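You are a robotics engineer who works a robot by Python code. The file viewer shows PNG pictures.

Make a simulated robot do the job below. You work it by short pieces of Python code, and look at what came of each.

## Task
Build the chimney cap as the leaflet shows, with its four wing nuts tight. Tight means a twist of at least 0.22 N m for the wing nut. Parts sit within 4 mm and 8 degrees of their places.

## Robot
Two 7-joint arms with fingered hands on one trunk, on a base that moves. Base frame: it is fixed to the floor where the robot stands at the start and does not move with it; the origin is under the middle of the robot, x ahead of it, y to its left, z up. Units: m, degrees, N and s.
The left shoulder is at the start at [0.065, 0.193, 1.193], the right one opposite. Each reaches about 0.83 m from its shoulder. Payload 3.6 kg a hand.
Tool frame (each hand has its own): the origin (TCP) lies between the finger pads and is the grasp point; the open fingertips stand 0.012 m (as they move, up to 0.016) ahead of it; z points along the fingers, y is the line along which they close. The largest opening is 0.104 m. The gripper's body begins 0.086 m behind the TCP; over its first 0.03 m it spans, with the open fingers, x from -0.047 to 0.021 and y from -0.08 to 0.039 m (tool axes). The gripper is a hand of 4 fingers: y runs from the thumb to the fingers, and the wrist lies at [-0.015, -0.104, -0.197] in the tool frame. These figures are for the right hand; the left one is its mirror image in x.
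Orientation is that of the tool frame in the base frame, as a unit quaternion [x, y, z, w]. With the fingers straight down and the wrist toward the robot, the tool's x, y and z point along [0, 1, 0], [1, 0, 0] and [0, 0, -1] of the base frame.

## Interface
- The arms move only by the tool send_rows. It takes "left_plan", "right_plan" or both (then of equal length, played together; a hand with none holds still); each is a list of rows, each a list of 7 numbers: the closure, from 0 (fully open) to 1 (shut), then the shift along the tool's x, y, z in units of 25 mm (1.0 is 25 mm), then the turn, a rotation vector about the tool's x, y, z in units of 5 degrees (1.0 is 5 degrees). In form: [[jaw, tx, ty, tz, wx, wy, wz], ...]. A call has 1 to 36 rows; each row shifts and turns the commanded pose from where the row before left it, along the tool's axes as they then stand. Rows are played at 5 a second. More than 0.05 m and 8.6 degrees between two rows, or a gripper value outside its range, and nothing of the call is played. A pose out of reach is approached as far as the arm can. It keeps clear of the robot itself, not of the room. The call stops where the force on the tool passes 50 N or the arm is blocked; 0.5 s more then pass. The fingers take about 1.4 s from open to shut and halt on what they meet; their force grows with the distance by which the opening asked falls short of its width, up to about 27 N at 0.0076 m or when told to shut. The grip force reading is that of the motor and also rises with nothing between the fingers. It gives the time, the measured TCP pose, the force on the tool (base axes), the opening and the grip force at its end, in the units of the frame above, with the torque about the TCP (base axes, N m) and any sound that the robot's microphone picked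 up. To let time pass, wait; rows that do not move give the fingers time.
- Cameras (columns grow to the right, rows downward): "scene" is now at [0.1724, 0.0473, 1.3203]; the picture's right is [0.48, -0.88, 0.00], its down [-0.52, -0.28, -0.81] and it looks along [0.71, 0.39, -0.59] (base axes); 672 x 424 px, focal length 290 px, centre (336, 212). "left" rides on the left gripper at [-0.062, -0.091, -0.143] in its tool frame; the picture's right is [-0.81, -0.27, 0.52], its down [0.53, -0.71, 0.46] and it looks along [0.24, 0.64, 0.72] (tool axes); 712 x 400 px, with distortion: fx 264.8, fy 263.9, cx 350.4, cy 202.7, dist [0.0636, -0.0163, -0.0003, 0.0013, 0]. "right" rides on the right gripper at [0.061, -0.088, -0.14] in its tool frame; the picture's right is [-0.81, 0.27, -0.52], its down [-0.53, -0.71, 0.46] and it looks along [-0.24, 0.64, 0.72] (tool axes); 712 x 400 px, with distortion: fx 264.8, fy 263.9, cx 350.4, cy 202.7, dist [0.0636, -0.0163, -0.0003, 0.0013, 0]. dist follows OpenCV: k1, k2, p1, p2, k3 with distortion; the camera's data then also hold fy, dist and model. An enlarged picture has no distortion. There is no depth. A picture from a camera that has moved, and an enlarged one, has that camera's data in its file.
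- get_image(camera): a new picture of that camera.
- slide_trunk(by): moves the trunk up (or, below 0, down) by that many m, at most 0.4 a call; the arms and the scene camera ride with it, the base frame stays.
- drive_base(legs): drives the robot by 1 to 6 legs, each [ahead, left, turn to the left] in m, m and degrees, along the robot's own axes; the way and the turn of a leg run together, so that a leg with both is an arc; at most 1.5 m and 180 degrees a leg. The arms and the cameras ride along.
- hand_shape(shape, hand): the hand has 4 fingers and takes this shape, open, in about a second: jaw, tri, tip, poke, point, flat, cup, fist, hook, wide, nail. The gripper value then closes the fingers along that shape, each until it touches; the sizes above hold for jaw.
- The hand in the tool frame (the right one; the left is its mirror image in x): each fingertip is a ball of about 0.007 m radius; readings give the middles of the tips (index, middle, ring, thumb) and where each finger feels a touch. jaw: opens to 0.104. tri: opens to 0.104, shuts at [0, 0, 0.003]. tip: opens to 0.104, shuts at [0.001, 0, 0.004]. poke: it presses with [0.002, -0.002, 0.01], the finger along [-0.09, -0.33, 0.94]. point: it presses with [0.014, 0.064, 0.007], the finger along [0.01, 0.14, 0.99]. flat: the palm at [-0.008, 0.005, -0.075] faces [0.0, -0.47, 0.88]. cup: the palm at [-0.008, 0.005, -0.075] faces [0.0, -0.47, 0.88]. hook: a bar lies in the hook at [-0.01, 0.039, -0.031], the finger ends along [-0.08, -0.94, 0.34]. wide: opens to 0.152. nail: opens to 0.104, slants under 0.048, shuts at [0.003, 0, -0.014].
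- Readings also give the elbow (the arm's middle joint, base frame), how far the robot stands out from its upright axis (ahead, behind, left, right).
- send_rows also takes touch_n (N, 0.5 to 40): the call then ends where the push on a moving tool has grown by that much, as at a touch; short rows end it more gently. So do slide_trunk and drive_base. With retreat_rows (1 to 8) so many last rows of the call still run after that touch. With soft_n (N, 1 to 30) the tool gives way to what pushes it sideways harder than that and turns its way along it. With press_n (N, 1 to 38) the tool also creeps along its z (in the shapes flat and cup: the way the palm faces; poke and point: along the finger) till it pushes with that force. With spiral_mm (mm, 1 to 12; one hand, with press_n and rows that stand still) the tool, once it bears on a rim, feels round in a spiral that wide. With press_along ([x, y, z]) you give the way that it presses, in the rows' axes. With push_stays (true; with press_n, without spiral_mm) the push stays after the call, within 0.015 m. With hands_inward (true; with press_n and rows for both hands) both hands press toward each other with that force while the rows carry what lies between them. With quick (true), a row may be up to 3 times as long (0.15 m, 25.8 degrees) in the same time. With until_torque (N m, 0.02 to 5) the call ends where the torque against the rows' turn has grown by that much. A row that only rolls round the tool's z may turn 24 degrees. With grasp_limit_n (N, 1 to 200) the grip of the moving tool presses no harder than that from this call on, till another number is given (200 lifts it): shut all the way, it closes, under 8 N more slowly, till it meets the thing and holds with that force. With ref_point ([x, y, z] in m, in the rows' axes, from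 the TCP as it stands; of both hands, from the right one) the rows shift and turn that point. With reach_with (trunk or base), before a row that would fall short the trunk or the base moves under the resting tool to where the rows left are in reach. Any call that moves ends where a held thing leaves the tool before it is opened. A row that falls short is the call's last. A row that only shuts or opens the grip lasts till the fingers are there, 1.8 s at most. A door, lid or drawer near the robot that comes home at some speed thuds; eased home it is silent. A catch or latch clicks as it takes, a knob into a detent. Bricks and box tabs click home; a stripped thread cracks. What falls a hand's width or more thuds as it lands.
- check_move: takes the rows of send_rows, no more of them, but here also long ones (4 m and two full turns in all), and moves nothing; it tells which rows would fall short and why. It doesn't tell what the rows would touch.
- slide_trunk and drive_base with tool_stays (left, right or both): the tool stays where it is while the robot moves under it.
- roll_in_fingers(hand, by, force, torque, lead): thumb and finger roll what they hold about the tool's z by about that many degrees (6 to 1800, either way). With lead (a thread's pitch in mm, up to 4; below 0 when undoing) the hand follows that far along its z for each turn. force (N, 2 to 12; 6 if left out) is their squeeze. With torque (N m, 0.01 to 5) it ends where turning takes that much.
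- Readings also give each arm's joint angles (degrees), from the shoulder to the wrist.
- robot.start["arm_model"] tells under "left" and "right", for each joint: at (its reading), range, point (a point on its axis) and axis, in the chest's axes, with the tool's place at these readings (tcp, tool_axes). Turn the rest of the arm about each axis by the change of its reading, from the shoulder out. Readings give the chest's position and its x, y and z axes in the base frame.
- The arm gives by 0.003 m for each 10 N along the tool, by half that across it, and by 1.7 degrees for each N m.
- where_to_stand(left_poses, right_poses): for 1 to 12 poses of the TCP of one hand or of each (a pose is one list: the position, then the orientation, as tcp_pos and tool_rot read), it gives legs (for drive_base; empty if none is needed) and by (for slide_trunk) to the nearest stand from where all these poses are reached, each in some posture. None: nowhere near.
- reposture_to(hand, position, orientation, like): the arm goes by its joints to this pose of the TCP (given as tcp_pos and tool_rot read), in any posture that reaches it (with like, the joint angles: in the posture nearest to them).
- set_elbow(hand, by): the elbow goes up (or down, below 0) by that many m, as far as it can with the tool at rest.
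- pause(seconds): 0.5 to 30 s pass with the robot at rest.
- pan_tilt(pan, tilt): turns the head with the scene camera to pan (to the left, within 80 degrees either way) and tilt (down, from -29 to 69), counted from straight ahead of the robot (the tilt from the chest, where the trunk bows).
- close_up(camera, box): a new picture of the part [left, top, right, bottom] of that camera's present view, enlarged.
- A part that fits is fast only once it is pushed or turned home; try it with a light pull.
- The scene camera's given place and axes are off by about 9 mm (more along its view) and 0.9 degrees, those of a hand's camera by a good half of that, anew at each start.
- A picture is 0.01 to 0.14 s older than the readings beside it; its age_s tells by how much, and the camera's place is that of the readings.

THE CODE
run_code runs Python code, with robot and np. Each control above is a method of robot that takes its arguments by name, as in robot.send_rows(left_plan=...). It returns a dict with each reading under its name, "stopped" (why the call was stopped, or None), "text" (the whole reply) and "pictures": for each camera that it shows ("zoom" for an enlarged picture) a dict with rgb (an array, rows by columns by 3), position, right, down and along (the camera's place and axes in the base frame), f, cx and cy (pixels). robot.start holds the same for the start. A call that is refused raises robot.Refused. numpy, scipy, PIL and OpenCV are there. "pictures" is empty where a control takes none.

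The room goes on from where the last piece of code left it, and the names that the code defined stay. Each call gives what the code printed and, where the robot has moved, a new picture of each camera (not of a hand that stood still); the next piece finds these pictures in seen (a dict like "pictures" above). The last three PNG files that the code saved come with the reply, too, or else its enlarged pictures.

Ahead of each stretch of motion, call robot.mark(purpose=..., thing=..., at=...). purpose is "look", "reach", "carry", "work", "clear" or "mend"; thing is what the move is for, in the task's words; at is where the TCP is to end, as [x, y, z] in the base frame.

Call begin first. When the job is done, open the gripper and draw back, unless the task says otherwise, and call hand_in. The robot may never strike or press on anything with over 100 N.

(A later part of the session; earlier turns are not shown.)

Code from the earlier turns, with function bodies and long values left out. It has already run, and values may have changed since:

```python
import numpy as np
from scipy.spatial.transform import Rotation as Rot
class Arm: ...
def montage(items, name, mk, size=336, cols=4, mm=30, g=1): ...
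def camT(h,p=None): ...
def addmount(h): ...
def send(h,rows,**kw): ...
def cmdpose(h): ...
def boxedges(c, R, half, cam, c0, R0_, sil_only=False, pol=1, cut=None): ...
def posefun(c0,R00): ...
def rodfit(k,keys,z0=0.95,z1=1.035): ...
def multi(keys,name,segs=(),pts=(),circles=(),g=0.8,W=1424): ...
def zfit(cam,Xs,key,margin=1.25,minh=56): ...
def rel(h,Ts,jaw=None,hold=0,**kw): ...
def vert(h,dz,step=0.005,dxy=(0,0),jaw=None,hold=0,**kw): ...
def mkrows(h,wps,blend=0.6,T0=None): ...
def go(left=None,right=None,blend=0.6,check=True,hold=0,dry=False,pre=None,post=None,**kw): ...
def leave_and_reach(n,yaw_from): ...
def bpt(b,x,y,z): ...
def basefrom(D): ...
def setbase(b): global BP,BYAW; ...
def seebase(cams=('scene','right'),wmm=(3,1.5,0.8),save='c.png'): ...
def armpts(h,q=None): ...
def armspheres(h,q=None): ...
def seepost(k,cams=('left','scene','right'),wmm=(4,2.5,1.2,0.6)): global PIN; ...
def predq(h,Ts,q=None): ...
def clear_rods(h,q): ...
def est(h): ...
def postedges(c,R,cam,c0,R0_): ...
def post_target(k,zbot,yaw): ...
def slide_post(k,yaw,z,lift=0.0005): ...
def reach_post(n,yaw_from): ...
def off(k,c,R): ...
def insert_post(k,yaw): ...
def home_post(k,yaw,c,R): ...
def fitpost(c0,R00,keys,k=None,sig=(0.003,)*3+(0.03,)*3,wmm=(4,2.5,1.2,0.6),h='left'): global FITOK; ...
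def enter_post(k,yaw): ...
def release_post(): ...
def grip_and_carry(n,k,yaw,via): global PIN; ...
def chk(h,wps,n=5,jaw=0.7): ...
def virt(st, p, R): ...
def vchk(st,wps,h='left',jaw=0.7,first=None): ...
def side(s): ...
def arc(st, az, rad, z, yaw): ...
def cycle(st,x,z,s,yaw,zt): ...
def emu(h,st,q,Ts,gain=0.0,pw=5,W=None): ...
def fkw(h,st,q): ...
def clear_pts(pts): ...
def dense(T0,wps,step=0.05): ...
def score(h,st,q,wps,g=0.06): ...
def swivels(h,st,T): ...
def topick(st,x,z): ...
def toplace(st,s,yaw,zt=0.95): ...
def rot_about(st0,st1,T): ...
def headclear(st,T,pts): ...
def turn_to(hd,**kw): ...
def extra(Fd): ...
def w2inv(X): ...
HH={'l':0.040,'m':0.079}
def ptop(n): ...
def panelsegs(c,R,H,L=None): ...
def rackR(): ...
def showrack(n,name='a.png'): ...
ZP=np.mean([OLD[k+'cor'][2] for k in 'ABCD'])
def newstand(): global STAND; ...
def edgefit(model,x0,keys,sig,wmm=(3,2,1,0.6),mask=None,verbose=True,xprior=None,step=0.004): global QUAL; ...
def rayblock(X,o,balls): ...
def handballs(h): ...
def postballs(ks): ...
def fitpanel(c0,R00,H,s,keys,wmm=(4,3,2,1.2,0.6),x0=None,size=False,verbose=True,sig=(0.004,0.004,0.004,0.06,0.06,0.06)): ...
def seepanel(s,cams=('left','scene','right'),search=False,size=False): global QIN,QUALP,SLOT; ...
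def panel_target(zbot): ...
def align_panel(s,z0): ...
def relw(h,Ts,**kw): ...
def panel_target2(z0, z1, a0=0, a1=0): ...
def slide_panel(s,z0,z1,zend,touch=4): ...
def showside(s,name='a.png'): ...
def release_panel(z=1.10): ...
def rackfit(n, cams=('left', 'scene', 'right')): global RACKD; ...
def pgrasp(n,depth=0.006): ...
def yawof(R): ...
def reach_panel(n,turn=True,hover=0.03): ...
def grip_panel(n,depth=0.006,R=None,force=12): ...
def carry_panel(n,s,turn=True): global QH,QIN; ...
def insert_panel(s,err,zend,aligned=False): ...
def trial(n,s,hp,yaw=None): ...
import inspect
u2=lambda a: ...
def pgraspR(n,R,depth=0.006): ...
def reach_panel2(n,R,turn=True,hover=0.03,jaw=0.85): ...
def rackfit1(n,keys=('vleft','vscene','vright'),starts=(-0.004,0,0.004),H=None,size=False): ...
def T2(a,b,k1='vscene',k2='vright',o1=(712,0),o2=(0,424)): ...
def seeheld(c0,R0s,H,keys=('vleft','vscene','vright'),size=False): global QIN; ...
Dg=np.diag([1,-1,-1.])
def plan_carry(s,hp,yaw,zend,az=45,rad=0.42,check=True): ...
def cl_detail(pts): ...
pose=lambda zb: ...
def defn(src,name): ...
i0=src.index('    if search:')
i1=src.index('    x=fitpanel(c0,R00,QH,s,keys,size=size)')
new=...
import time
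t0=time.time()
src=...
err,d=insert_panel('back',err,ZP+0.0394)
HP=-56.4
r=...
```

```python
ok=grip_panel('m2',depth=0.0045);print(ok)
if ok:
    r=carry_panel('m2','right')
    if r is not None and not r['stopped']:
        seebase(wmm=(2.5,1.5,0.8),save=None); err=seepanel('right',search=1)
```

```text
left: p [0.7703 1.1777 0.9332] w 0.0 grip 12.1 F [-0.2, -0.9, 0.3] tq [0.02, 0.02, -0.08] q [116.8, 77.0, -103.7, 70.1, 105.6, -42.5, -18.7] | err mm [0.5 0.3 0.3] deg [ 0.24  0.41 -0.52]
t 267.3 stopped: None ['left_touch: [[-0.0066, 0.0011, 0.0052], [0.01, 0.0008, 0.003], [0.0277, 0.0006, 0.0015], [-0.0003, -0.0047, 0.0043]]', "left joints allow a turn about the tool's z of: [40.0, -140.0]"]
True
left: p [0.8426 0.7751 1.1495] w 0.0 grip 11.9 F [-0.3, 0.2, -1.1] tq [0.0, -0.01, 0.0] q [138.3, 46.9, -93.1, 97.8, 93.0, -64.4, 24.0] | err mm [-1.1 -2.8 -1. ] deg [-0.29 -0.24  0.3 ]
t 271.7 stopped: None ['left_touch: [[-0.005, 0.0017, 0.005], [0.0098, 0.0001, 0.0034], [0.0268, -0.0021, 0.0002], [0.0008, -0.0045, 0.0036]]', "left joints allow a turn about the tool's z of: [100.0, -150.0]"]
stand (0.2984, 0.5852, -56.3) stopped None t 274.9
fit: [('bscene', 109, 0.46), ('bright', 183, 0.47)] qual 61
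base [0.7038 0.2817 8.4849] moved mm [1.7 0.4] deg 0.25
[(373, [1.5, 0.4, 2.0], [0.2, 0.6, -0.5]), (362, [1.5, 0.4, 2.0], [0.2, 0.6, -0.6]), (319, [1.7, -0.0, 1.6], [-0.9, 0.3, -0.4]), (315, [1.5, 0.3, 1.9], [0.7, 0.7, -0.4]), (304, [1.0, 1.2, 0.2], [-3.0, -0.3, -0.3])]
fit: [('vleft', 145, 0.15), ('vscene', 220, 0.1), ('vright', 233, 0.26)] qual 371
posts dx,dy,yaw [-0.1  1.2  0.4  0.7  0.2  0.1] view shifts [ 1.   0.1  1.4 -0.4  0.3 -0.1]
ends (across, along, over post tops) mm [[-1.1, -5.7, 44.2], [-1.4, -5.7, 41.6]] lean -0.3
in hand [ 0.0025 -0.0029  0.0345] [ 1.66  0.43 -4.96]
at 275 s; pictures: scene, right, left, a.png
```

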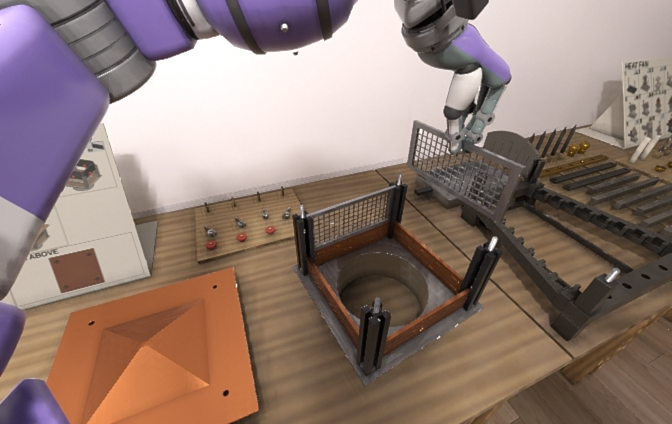

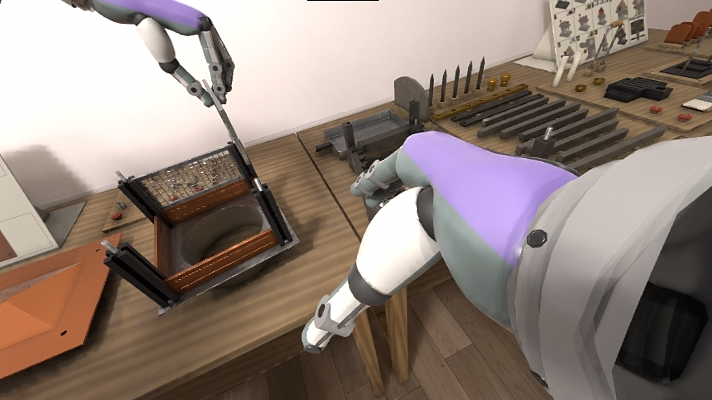

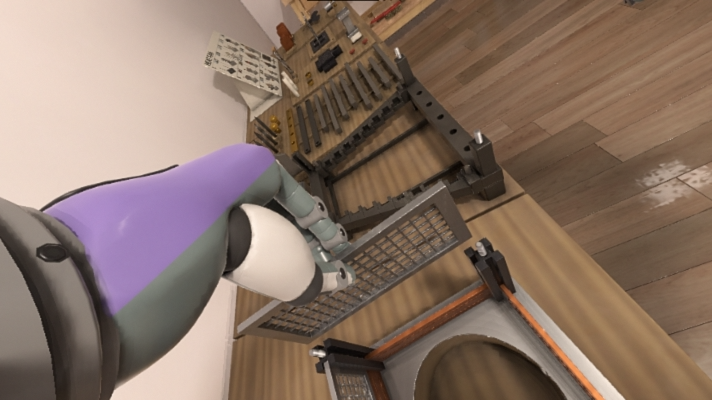

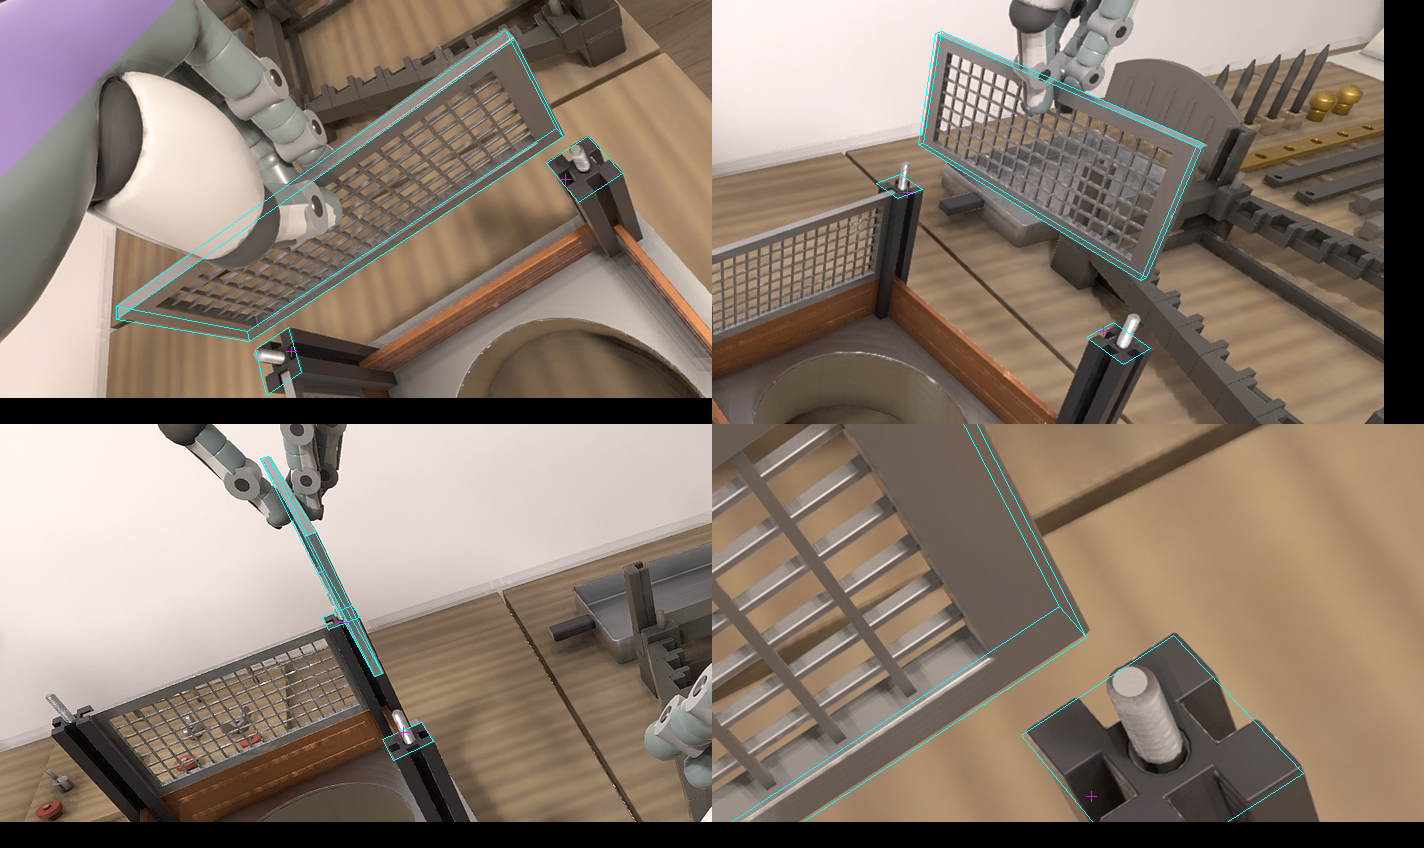

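```python
QMIN=300
err,d=insert_panel('right',err,ZP+0.0394);print(err,d)
if d is not None: showside('right','b.png')
```

```text
emu margin 33 clear 0.101
left: p [0.7157 0.1873 1.1095] w 0.0 grip 11.3 F [0.9, -0.5, -0.5] tq [0.01, 0.01, 0.0] q [134.4, 48.8, -94.3, 100.9, 88.5, -61.1, 25.2] | err mm [-0.2  0.9 -1.9] deg [-0.03  0.03 -0.15]
t 276.4 stopped: None ['left_touch: [[-0.0062, 0.0019, 0.0055], [0.0099, 0.0013, 0.0029], [0.0265, -0.001, -0.0001], [0.0005, -0.0045, 0.0025]]', "left joints allow a turn about the tool's z of: [100.0, -160.0]"]
fit: [('vleft', 112, 0.08), ('vscene', 207, 0.08), ('vright', 216, 0.19)] qual 369
posts dx,dy,yaw [ 0.1  0.6  0.5  0.9 -0.3 -0.4] view shifts [ 1.   0.3  1.6 -0.8 -0.1 -0.3]
ends (across, along, over post tops) mm [[1.5, 1.8, 2.8], [1.4, 1.8, 4.3]] lean 0.7
in hand [ 0.0032 -0.0037  0.034 ] [ 2.59  0.95 -5.16]
left: p [0.7167 0.1857 1.1059] w 0.0 grip 12.8 F [-0.2, 0.7, -0.9] tq [0.01, 0.0, 0.0] q [132.9, 49.7, -93.6, 100.4, 89.8, -59.4, 24.3] | err mm [-1.9 -0.3 -0.2] deg [ 0.28 -0.17 -0.05]
t 277.3 stopped: None ['left_touch: [[-0.0057, 0.0025, 0.0048], [0.0098, 0.0003, 0.0027], [0.0272, -0.0009, -0.0003], [0.0005, -0.0041, 0.0037]]', "left joints allow a turn about the tool's z of: [100.0, -160.0]"]
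fit: [('vleft', 121, 0.09), ('vscene', 205, 0.1), ('vright', 234, 0.22)] qual 373
posts dx,dy,yaw [ 0.2  0.6  0.4  0.9 -0.3 -0.1] view shifts [ 1.5  0.4  1.6 -0.7  0.  -0.4]
ends (across, along, over post tops) mm [[-0.3, -0.9, 2.5], [-0.0, -1.0, -2.6]] lean 0.5
in hand [ 0.0036 -0.0043  0.0336] [ 2.94  1.27 -5.24]
left: p [0.7148 0.1857 1.0278] w 0.0 grip 11.9 F [0.8, -0.2, 0.0] tq [0.04, 0.0, 0.0] q [126.5, 51.0, -98.7, 105.1, 78.6, -51.1, 30.0] | err mm [-0.8  0.6  4.5] deg [-0.08  0.2   0.11]
t 281.9 stopped: stopped in row 19 (left hand): the force on the tool changed by as much as was asked; the commanded pose now lies on the row's line, as far along as the tool got ['left_touch: [[-0.0071, 0.0024, 0.0048], [0.0102, 0.0008, 0.003], [0.0258, -0.0011, 0.0004], [0.0001, -0.0047, 0.0048]]', "left joints allow a turn about the tool's z of: [120.0, -180.0]", "stopped in row 19 (left hand): the force on the tool changed by as much as was asked; the commanded pose now lies on the row's line, as far along as the tool got"]
lower edge over its seat, mm 1.4
[[-0.2858 -0.9046  2.4727]
 [-0.0055 -0.9795 -2.6376]] 0.0013735465100329636
at 282 s; pictures: scene, left, a.png, b.png
```

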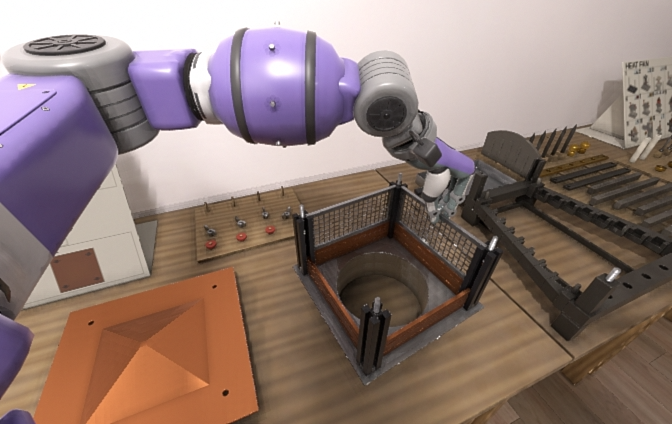

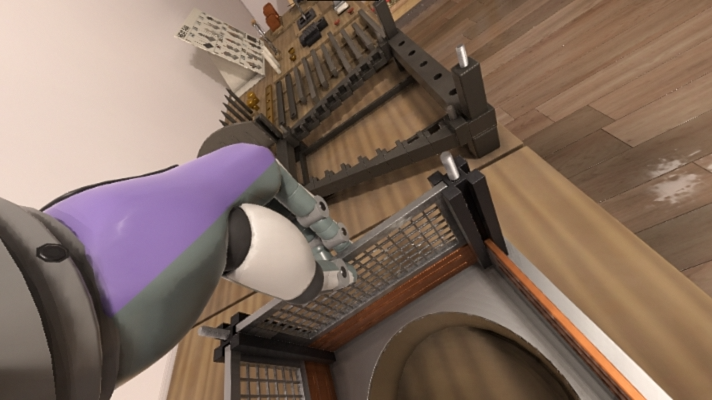

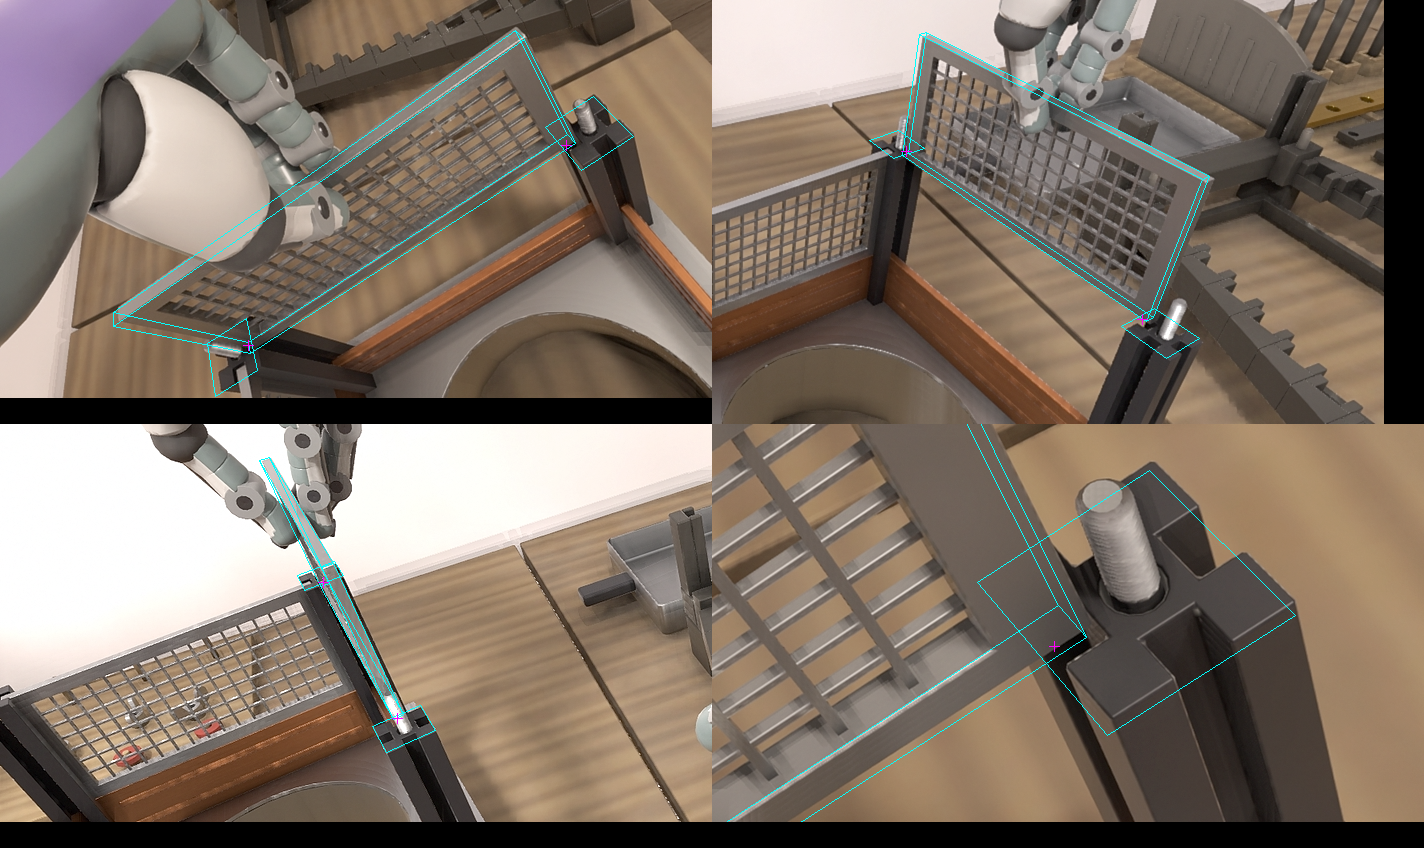

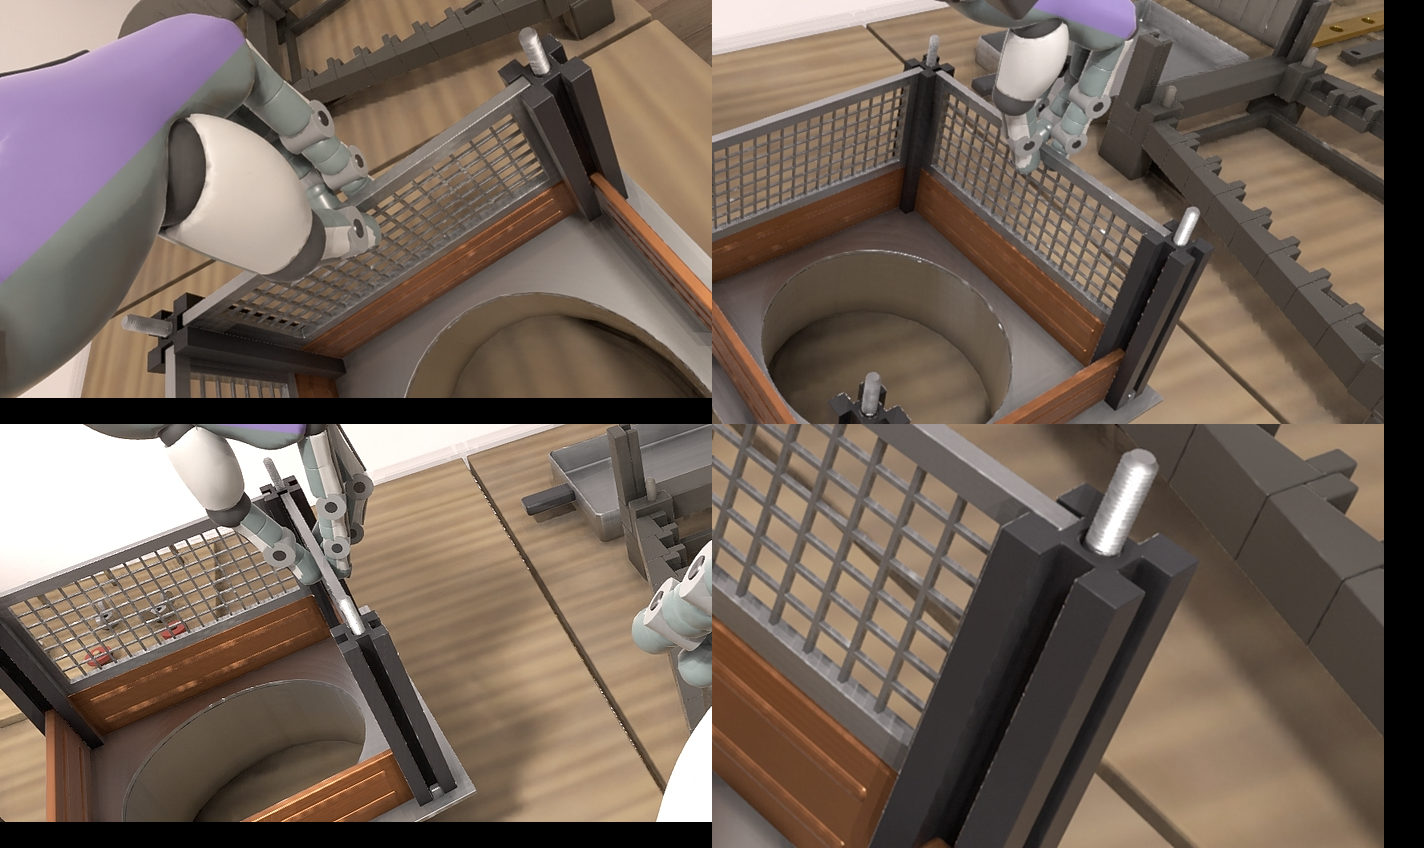

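```python
QROT=Rot.from_rotvec(np.radians([2.0,0.8,-5.0])).as_matrix()
r=release_panel()
if r and not r['stopped']:
    seebase(wmm=(2.5,1.5,0.8),save=None)
    r=reach_panel('m3',hover=0.025)
    for hp in (-56.4,-50): trial('m3','left',hp)
```

```text
left: p [0.715  0.1864 1.0996] w 0.0202 grip 0.1 F [0.9, -0.6, 0.0] tq [-0.02, 0.03, 0.01] q [132.2, 50.0, -93.2, 102.3, 86.8, -59.4, 26.1] | err mm [-0.1  1.5 -0.4] deg [-0.02  0.05  0.01]
t 284.3 stopped: None ["left joints allow a turn about the tool's z of: [110.0, -160.0]"]
fit: [('bscene', 94, 0.51), ('bright', 184, 0.58)] qual 53
base [0.7035 0.2813 8.4705] moved mm [-0.3 -0.3] deg -0.01
stand (0.2966, 0.5874, 5.9) stopped None t 287.5
left: p [0.8122 1.1806 0.9571] w 0.0203 grip 0.0 F [0.6, -0.9, 0.1] tq [-0.01, 0.04, 0.02] q [115.5, 70.6, -96.9, 60.2, 105.7, -47.9, -20.3] | err mm [-0.6  1.3  0.7] deg [-0.08 -0.08 -0.03]
t 291.3 stopped: None ["left joints allow a turn about the tool's z of: [30.0, -120.0]"]
fit: [('vleft', 55, 0.59), ('vscene', 55, 0.51), ('vright', 71, 0.75)] qual 41
rack reads off by mm [-1.6  0.3  1. ]
m3 left -56.4 -90 emu 12 4 0.156 [126.  85. -93. 140.  78. -58.  30.] every row is in reach
m3 left -50 -90 emu 15 8 0.156 [124.  75. -93. 136.  77. -57.  31.] every row is in reach
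at 291 s; pictures: scene, right, left, a.png
```

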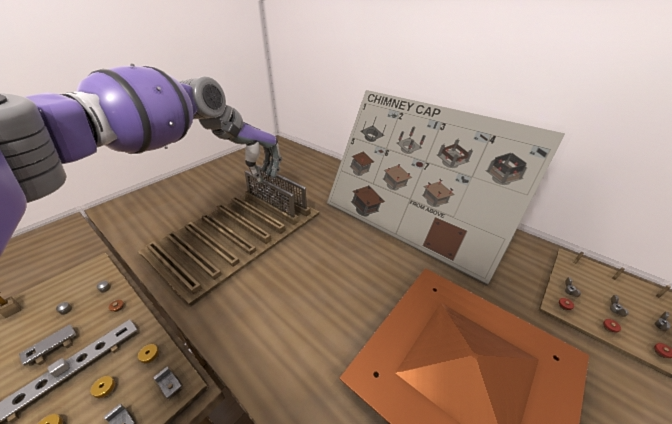

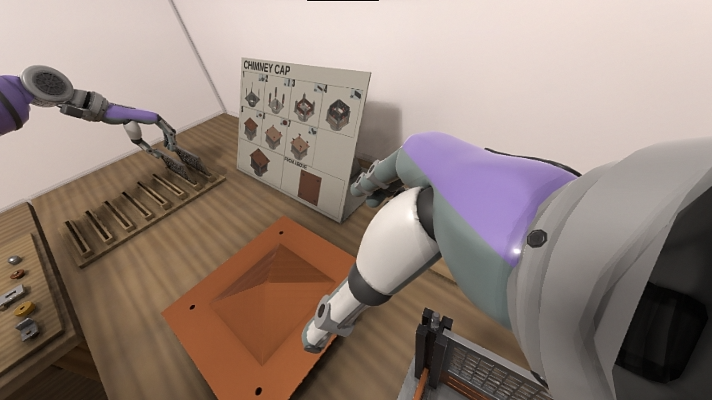

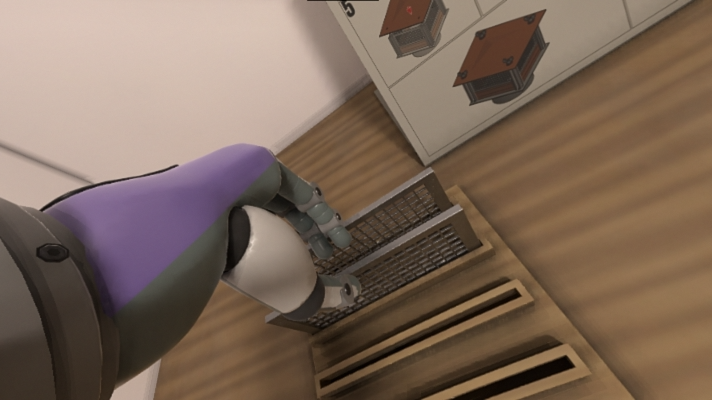

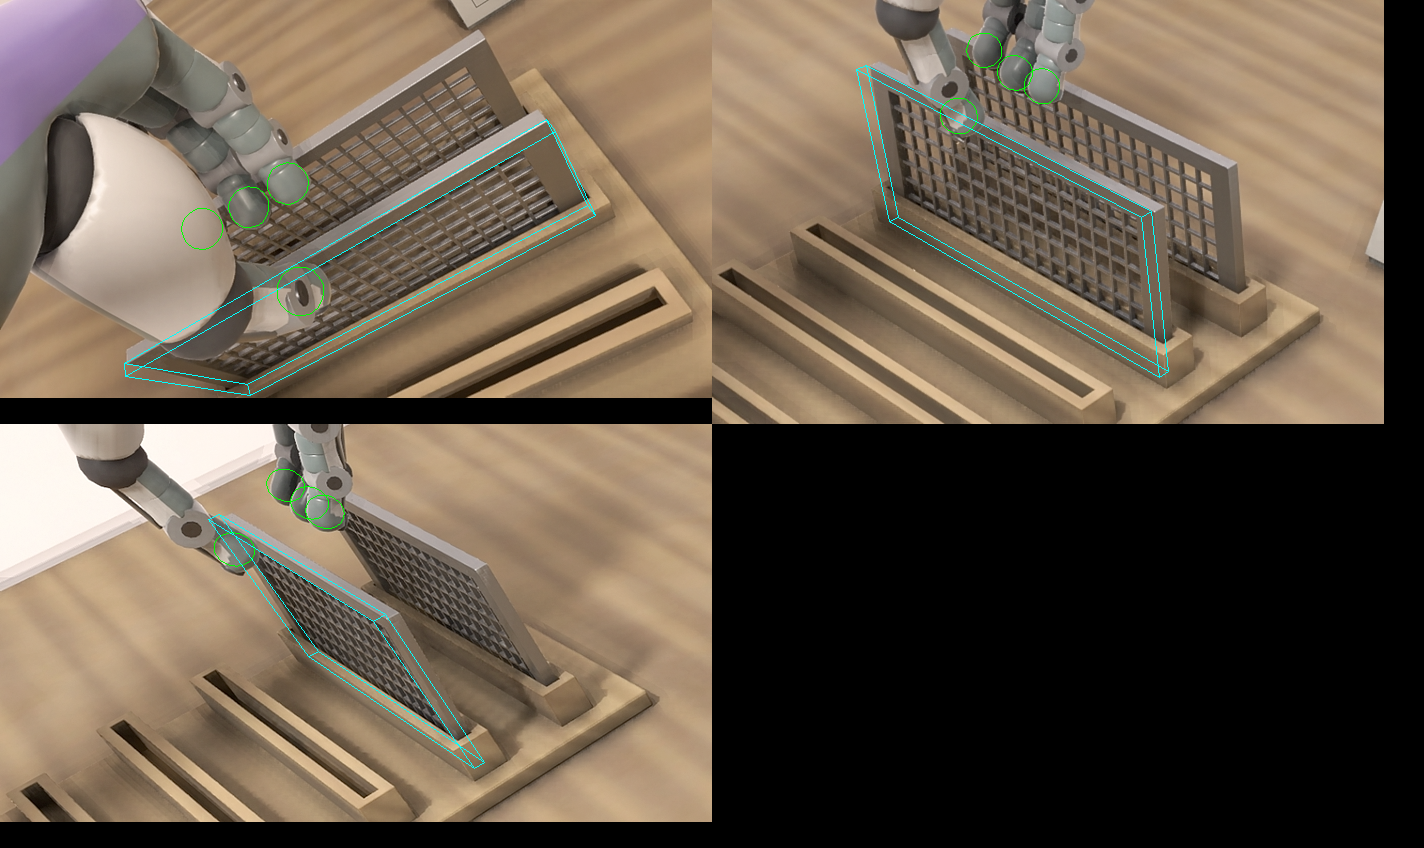

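```python
RACKD=np.array([0.0022,0.0003,0.001])
src=inspect.getsource(rackfit).replace('(4,3,1.5)','(2,1.5,1)').replace('sil_only=True','sil_only=False');defn(src,'rackfit')
rackfit('m3')
import shutil;shutil.copy('a.png','c.png')
if abs(RACKD[0]-0.002)<0.0015:
    HP=-52.0
    ok=grip_panel('m3',depth=0.0045);print(ok)
    if ok:
        r=carry_panel('m3','left')
        if r is not None and not r['stopped']:
            seebase(wmm=(2.5,1.5,0.8),save=None); err=seepanel('left',search=1)
```

```text
fit: [('vleft', 75, 0.22), ('vscene', 65, 0.59), ('vright', 124, 0.66)] qual 61
rack reads off by mm [ 3.  -0.1  1. ]
left: p [0.8145 1.1781 0.933 ] w 0.0012 grip 12.0 F [-0.3, -0.1, 0.2] tq [0.02, 0.01, -0.09] q [111.8, 69.6, -96.5, 59.1, 107.1, -44.8, -21.5] | err mm [-0.3 -0.9  0.1] deg [-0.08 -0.08 -0.03]
t 293.9 stopped: None ['left_touch: [[-0.0054, 0.0008, 0.0041], [0.0109, 0.0014, 0.003], [0.0281, 0.0005, -0.0002], [0.0, -0.004, 0.0029]]', "left joints allow a turn about the tool's z of: [20.0, -120.0]"]
True
left: p [0.6868 0.8079 1.1498] w 0.001 grip 12.0 F [0.7, -0.6, -0.8] tq [-0.03, -0.01, -0.03] q [144.8, 72.3, -87.8, 129.1, 99.4, -71.1, 26.8] | err mm [ 0.5  1.7 -0.8] deg [-0.04 -0.06 -0.03]
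t 298.3 stopped: None ['left_touch: [[-0.0072, 0.0023, 0.0042], [0.0093, 0.0018, 0.0042], [0.0272, -0.0005, 0.0001], [0.0003, -0.0034, 0.0027]]', "left joints allow a turn about the tool's z of: [190.0, -150.0]"]
stand (0.2975, 0.588, -51.1) stopped None t 301.1
fit: [('bscene', 98, 0.69), ('bright', 178, 0.53)] qual 65
base [0.7032 0.2811 8.7679] moved mm [-0.3 -0.2] deg 0.3
[(337, [0.1, -0.2, 1.7], [0.7, 0.5, 0.2]), (331, [0.2, -0.1, 2.0], [0.3, 0.2, 0.2]), (297, [0.0, -2.3, 1.7], [-3.4, 0.5, -0.0]), (292, [-0.0, -2.5, 1.7], [-3.7, 0.5, 0.0]), (290, [0.0, -2.1, 1.8], [-3.3, 0.5, -0.0])]
fit: [('vleft', 129, 0.07), ('vscene', 207, 0.16), ('vright', 210, 0.09)] qual 379
posts dx,dy,yaw [-0.7  0.4 -0.8 -0.2 -2.2  1.6] view shifts [-0.8  0.4 -0.  -0.2  0.3  1.3]
ends (across, along, over post tops) mm [[1.6, 6.7, 43.3], [6.3, 6.6, 42.0]] lean 0.0
in hand [ 0.0011 -0.0021  0.0343] [ 2.07  0.33 -5.2 ]
at 301 s; pictures: scene, right, left, c.png, a.png
```

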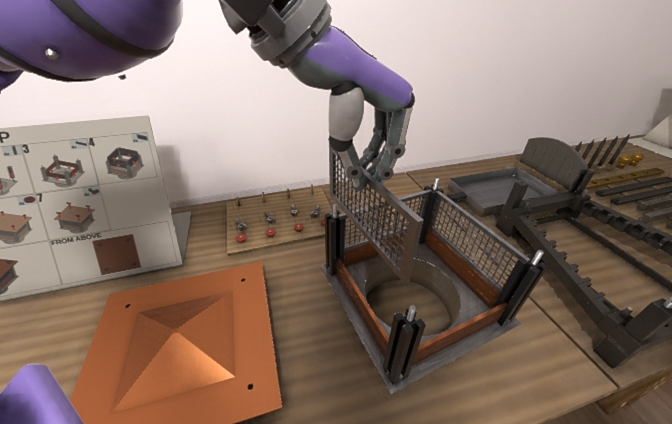

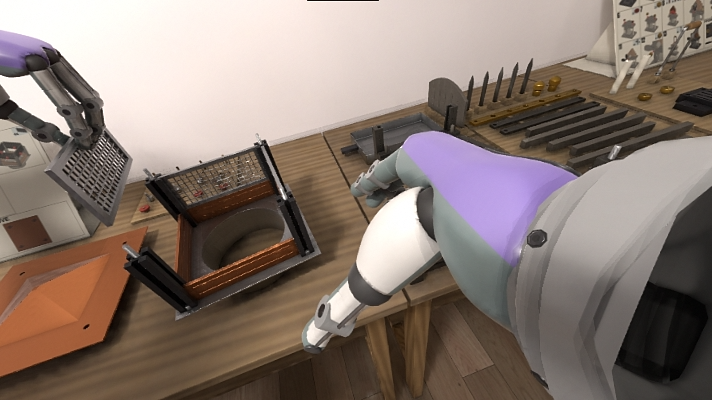

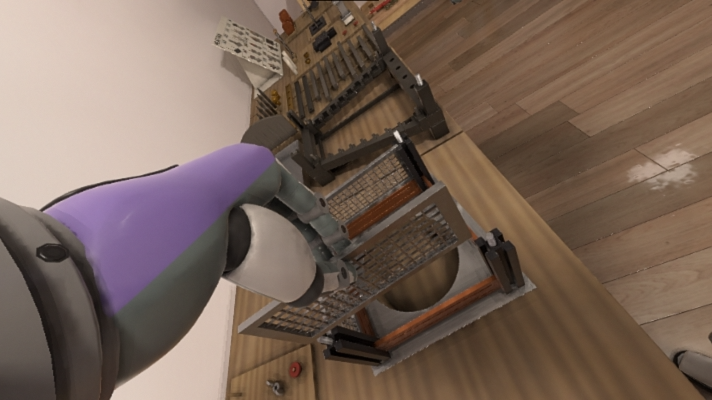

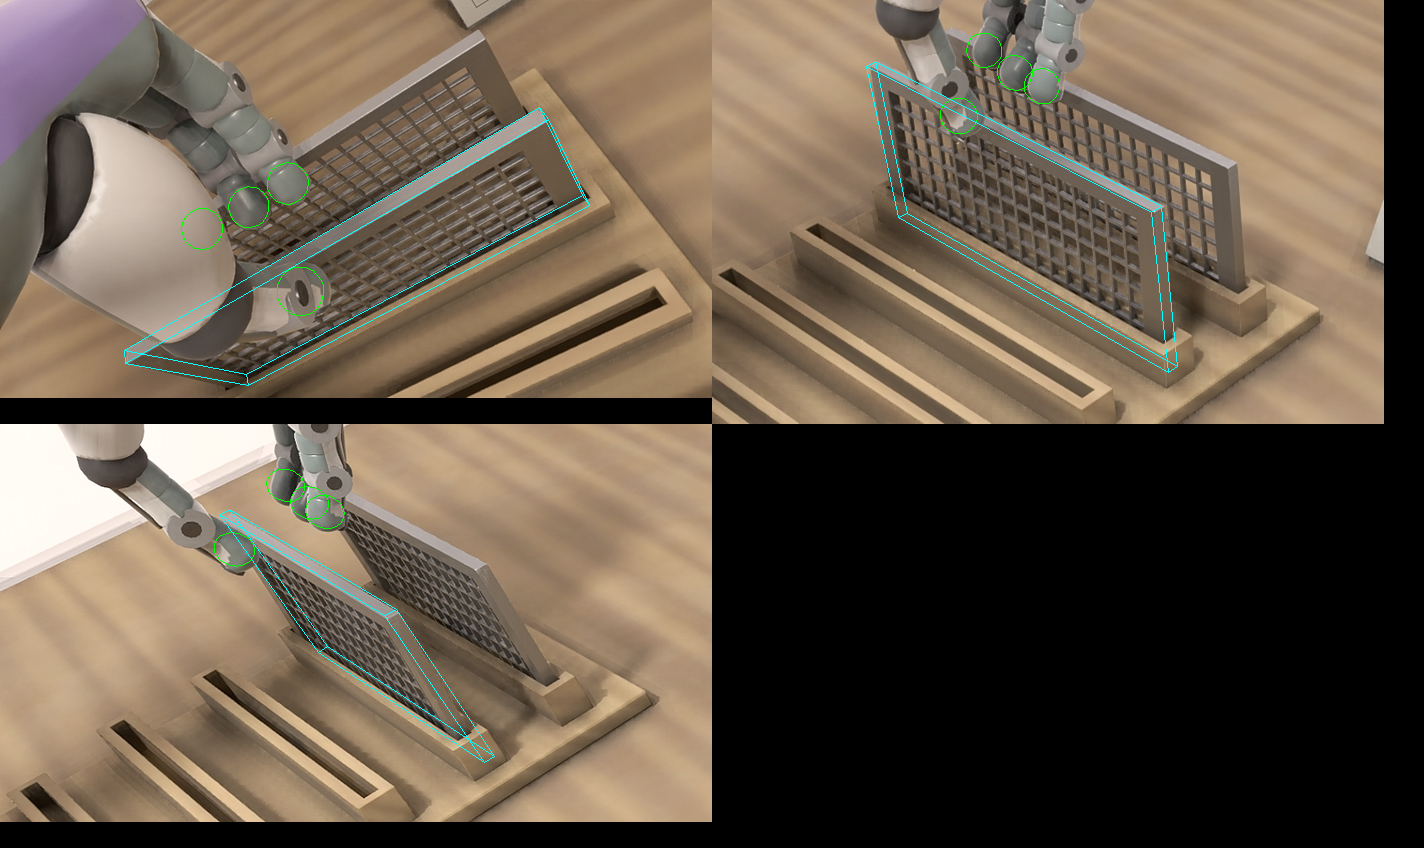

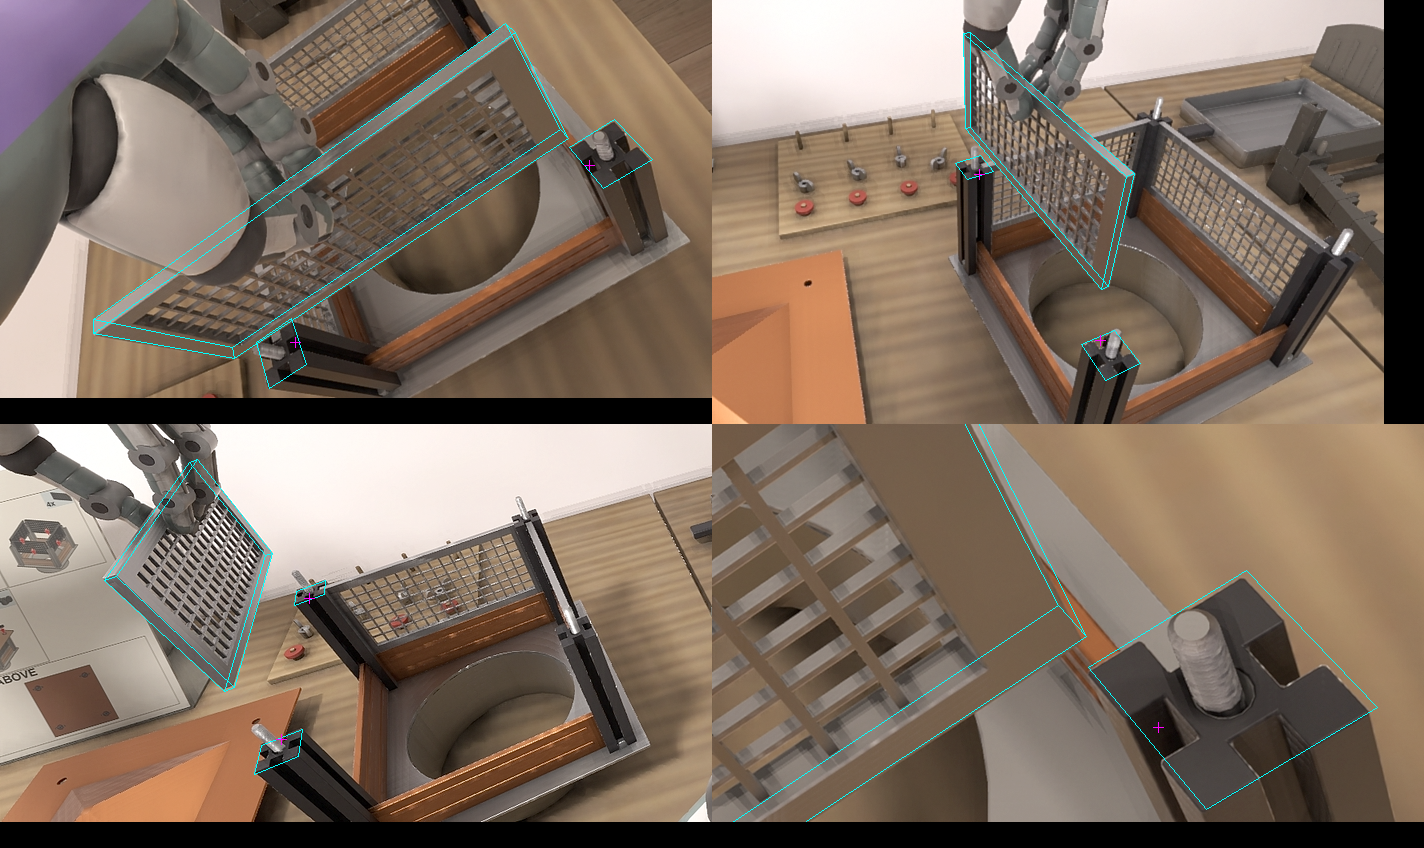

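```python
setbase(np.array([0.7030,0.2812,8.3]))
montage([(k+'tip',c) for c in ('scene','right','left') for k in 'ABCD'],'b.png','mb',mm=30,size=250)
err=seepanel('left')
```

```text
fit: [('vleft', 133, 0.12), ('vscene', 200, 0.12), ('vright', 213, 0.09)] qual 371
posts dx,dy,yaw [-0.9  0.3 -0.4  0.  -0.8  0.5] view shifts [-0.   0.8  0.9 -0.3  0.8  1. ]
ends (across, along, over post tops) mm [[1.6, 6.4, 43.5], [6.1, 6.4, 42.1]] lean -0.0
in hand [ 0.0015 -0.003   0.0341] [ 2.03  0.34 -5.17]
at 301 s; pictures: b.png, a.png
```

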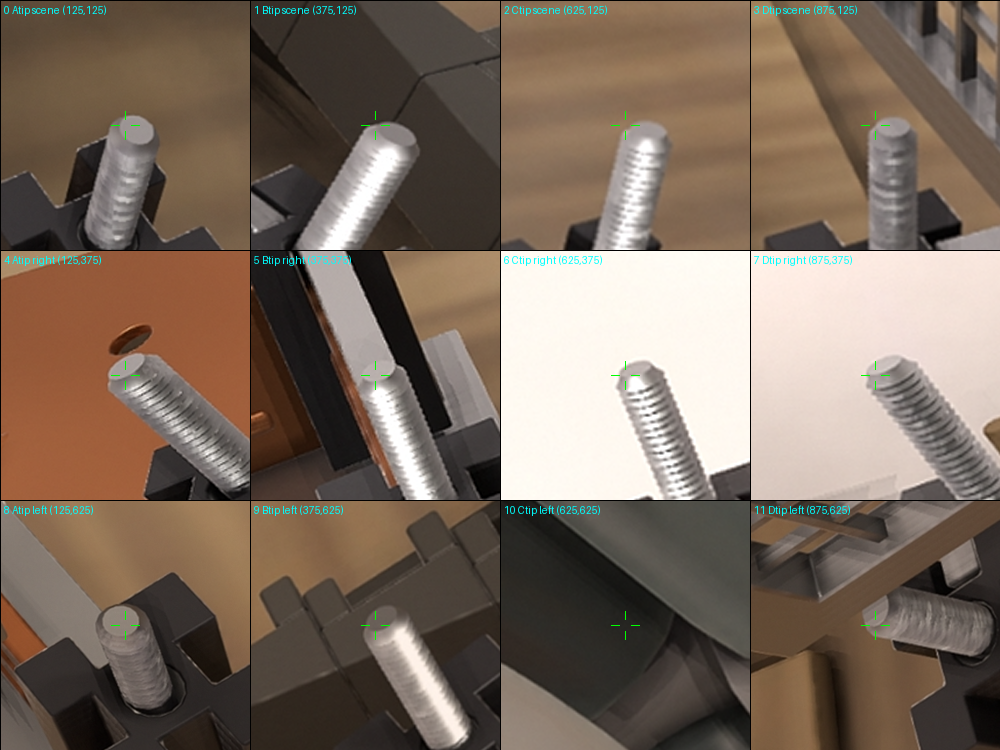

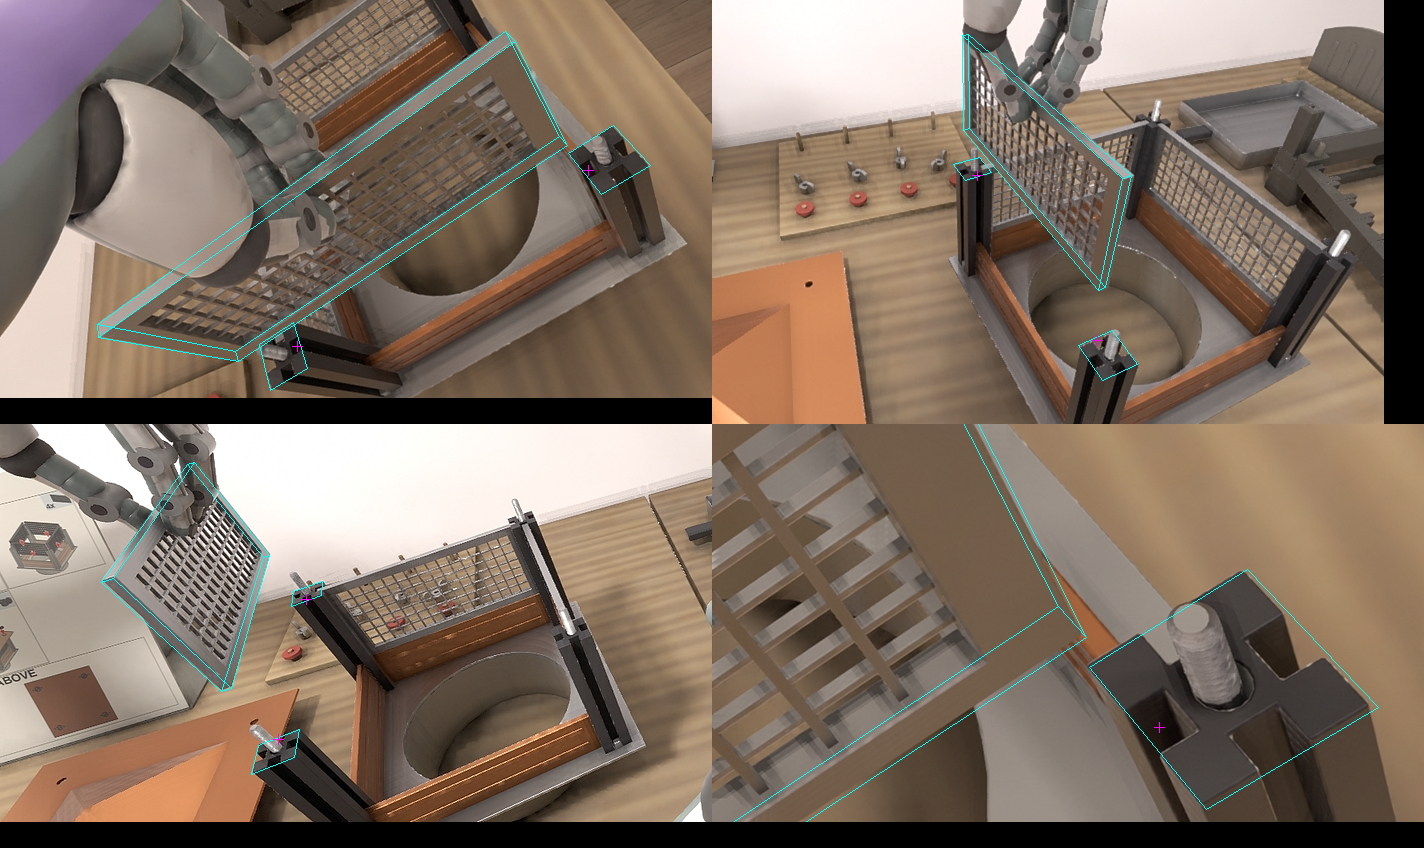

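```python
err,d=insert_panel('left',err,ZP+0.0394);print(err,d)
if d is not None: showside('left','b.png')
```

```text
emu margin 7 clear 0.156
left: p [0.6873 0.3737 1.1121] w 0.0009 grip 11.8 F [-0.2, -0.9, -1.3] tq [0.03, 0.02, 0.01] q [139.8, 73.4, -89.7, 133.0, 93.3, -66.3, 27.9] | err mm [-0.3  0.6  1.1] deg [-0.25 -0.09  0.16]
t 302.6 stopped: None ['left_touch: [[-0.0065, 0.0022, 0.0039], [0.0096, 0.0011, 0.0035], [0.0258, -0.0012, -0.0004], [-0.0005, -0.0035, 0.0034]]', "left joints allow a turn about the tool's z of: [200.0, -150.0]"]
fit: [('vleft', 121, 0.11), ('vscene', 188, 0.1), ('vright', 197, 0.07)] qual 362
posts dx,dy,yaw [-0.7  0.3 -0.1  0.1 -0.3  1. ] view shifts [-0.6  0.6  0.  -0.2  0.6  1.4]
ends (across, along, over post tops) mm [[-1.2, -0.4, 4.7], [-0.9, -0.4, 4.4]] lean -0.1
in hand [ 0.0011 -0.0021  0.0348] [ 2.19  0.25 -5.17]
left: p [0.6905 0.3754 1.1057] w 0.0009 grip 11.8 F [-0.2, -0.7, -0.3] tq [0.0, 0.03, 0.02] q [138.5, 74.7, -89.9, 132.1, 95.1, -64.9, 25.8] | err mm [-0.5  0.6 -1. ] deg [ 0.28  0.15 -0.27]
t 303.7 stopped: None ['left_touch: [[-0.0065, 0.0019, 0.0041], [0.0093, 0.0005, 0.004], [0.026, -0.0007, 0.0002], [0.0, -0.0042, 0.0024]]', "left joints allow a turn about the tool's z of: [200.0, -160.0]"]
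fit: [('vleft', 113, 0.11), ('vscene', 189, 0.08), ('vright', 201, 0.1)] qual 359
posts dx,dy,yaw [-0.7  0.4 -0.3  0.2 -0.2  0.6] view shifts [ 0.3 -0.5  0.1 -0.4  0.6  1.2]
ends (across, along, over post tops) mm [[1.0, -0.2, 2.1], [0.5, -0.3, -5.0]] lean -0.1
in hand [ 0.0021 -0.002   0.0343] [ 1.77  0.43 -5.22]
left: p [0.6872 0.3735 1.0278] w 0.0005 grip 12.0 F [-0.3, -0.2, 0.7] tq [0.02, -0.03, 0.0] q [127.9, 75.9, -94.9, 137.5, 78.0, -57.4, 30.8] | err mm [-0.  -0.8  3.9] deg [-0.03 -0.08 -0.19]
t 308.1 stopped: stopped in row 18 (left hand): the force on the tool changed by as much as was asked; the commanded pose now lies on the row's line, as far along as the tool got ['left_touch: [[-0.0057, 0.0025, 0.0043], [0.0098, 0.0004, 0.0032], [0.0272, -0.0003, -0.0012], [0.0, -0.004, 0.0034]]', "left joints allow a turn about the tool's z of: [210.0, -20.0]", "stopped in row 18 (left hand): the force on the tool changed by as much as was asked; the commanded pose now lies on the row's line, as far along as the tool got"]
lower edge over its seat, mm 0.0
[[ 1.0496 -0.169   2.0902]
 [ 0.4533 -0.3138 -5.0024]] 4.3801802679155344e-05
at 308 s; pictures: scene, left, a.png, b.png
```

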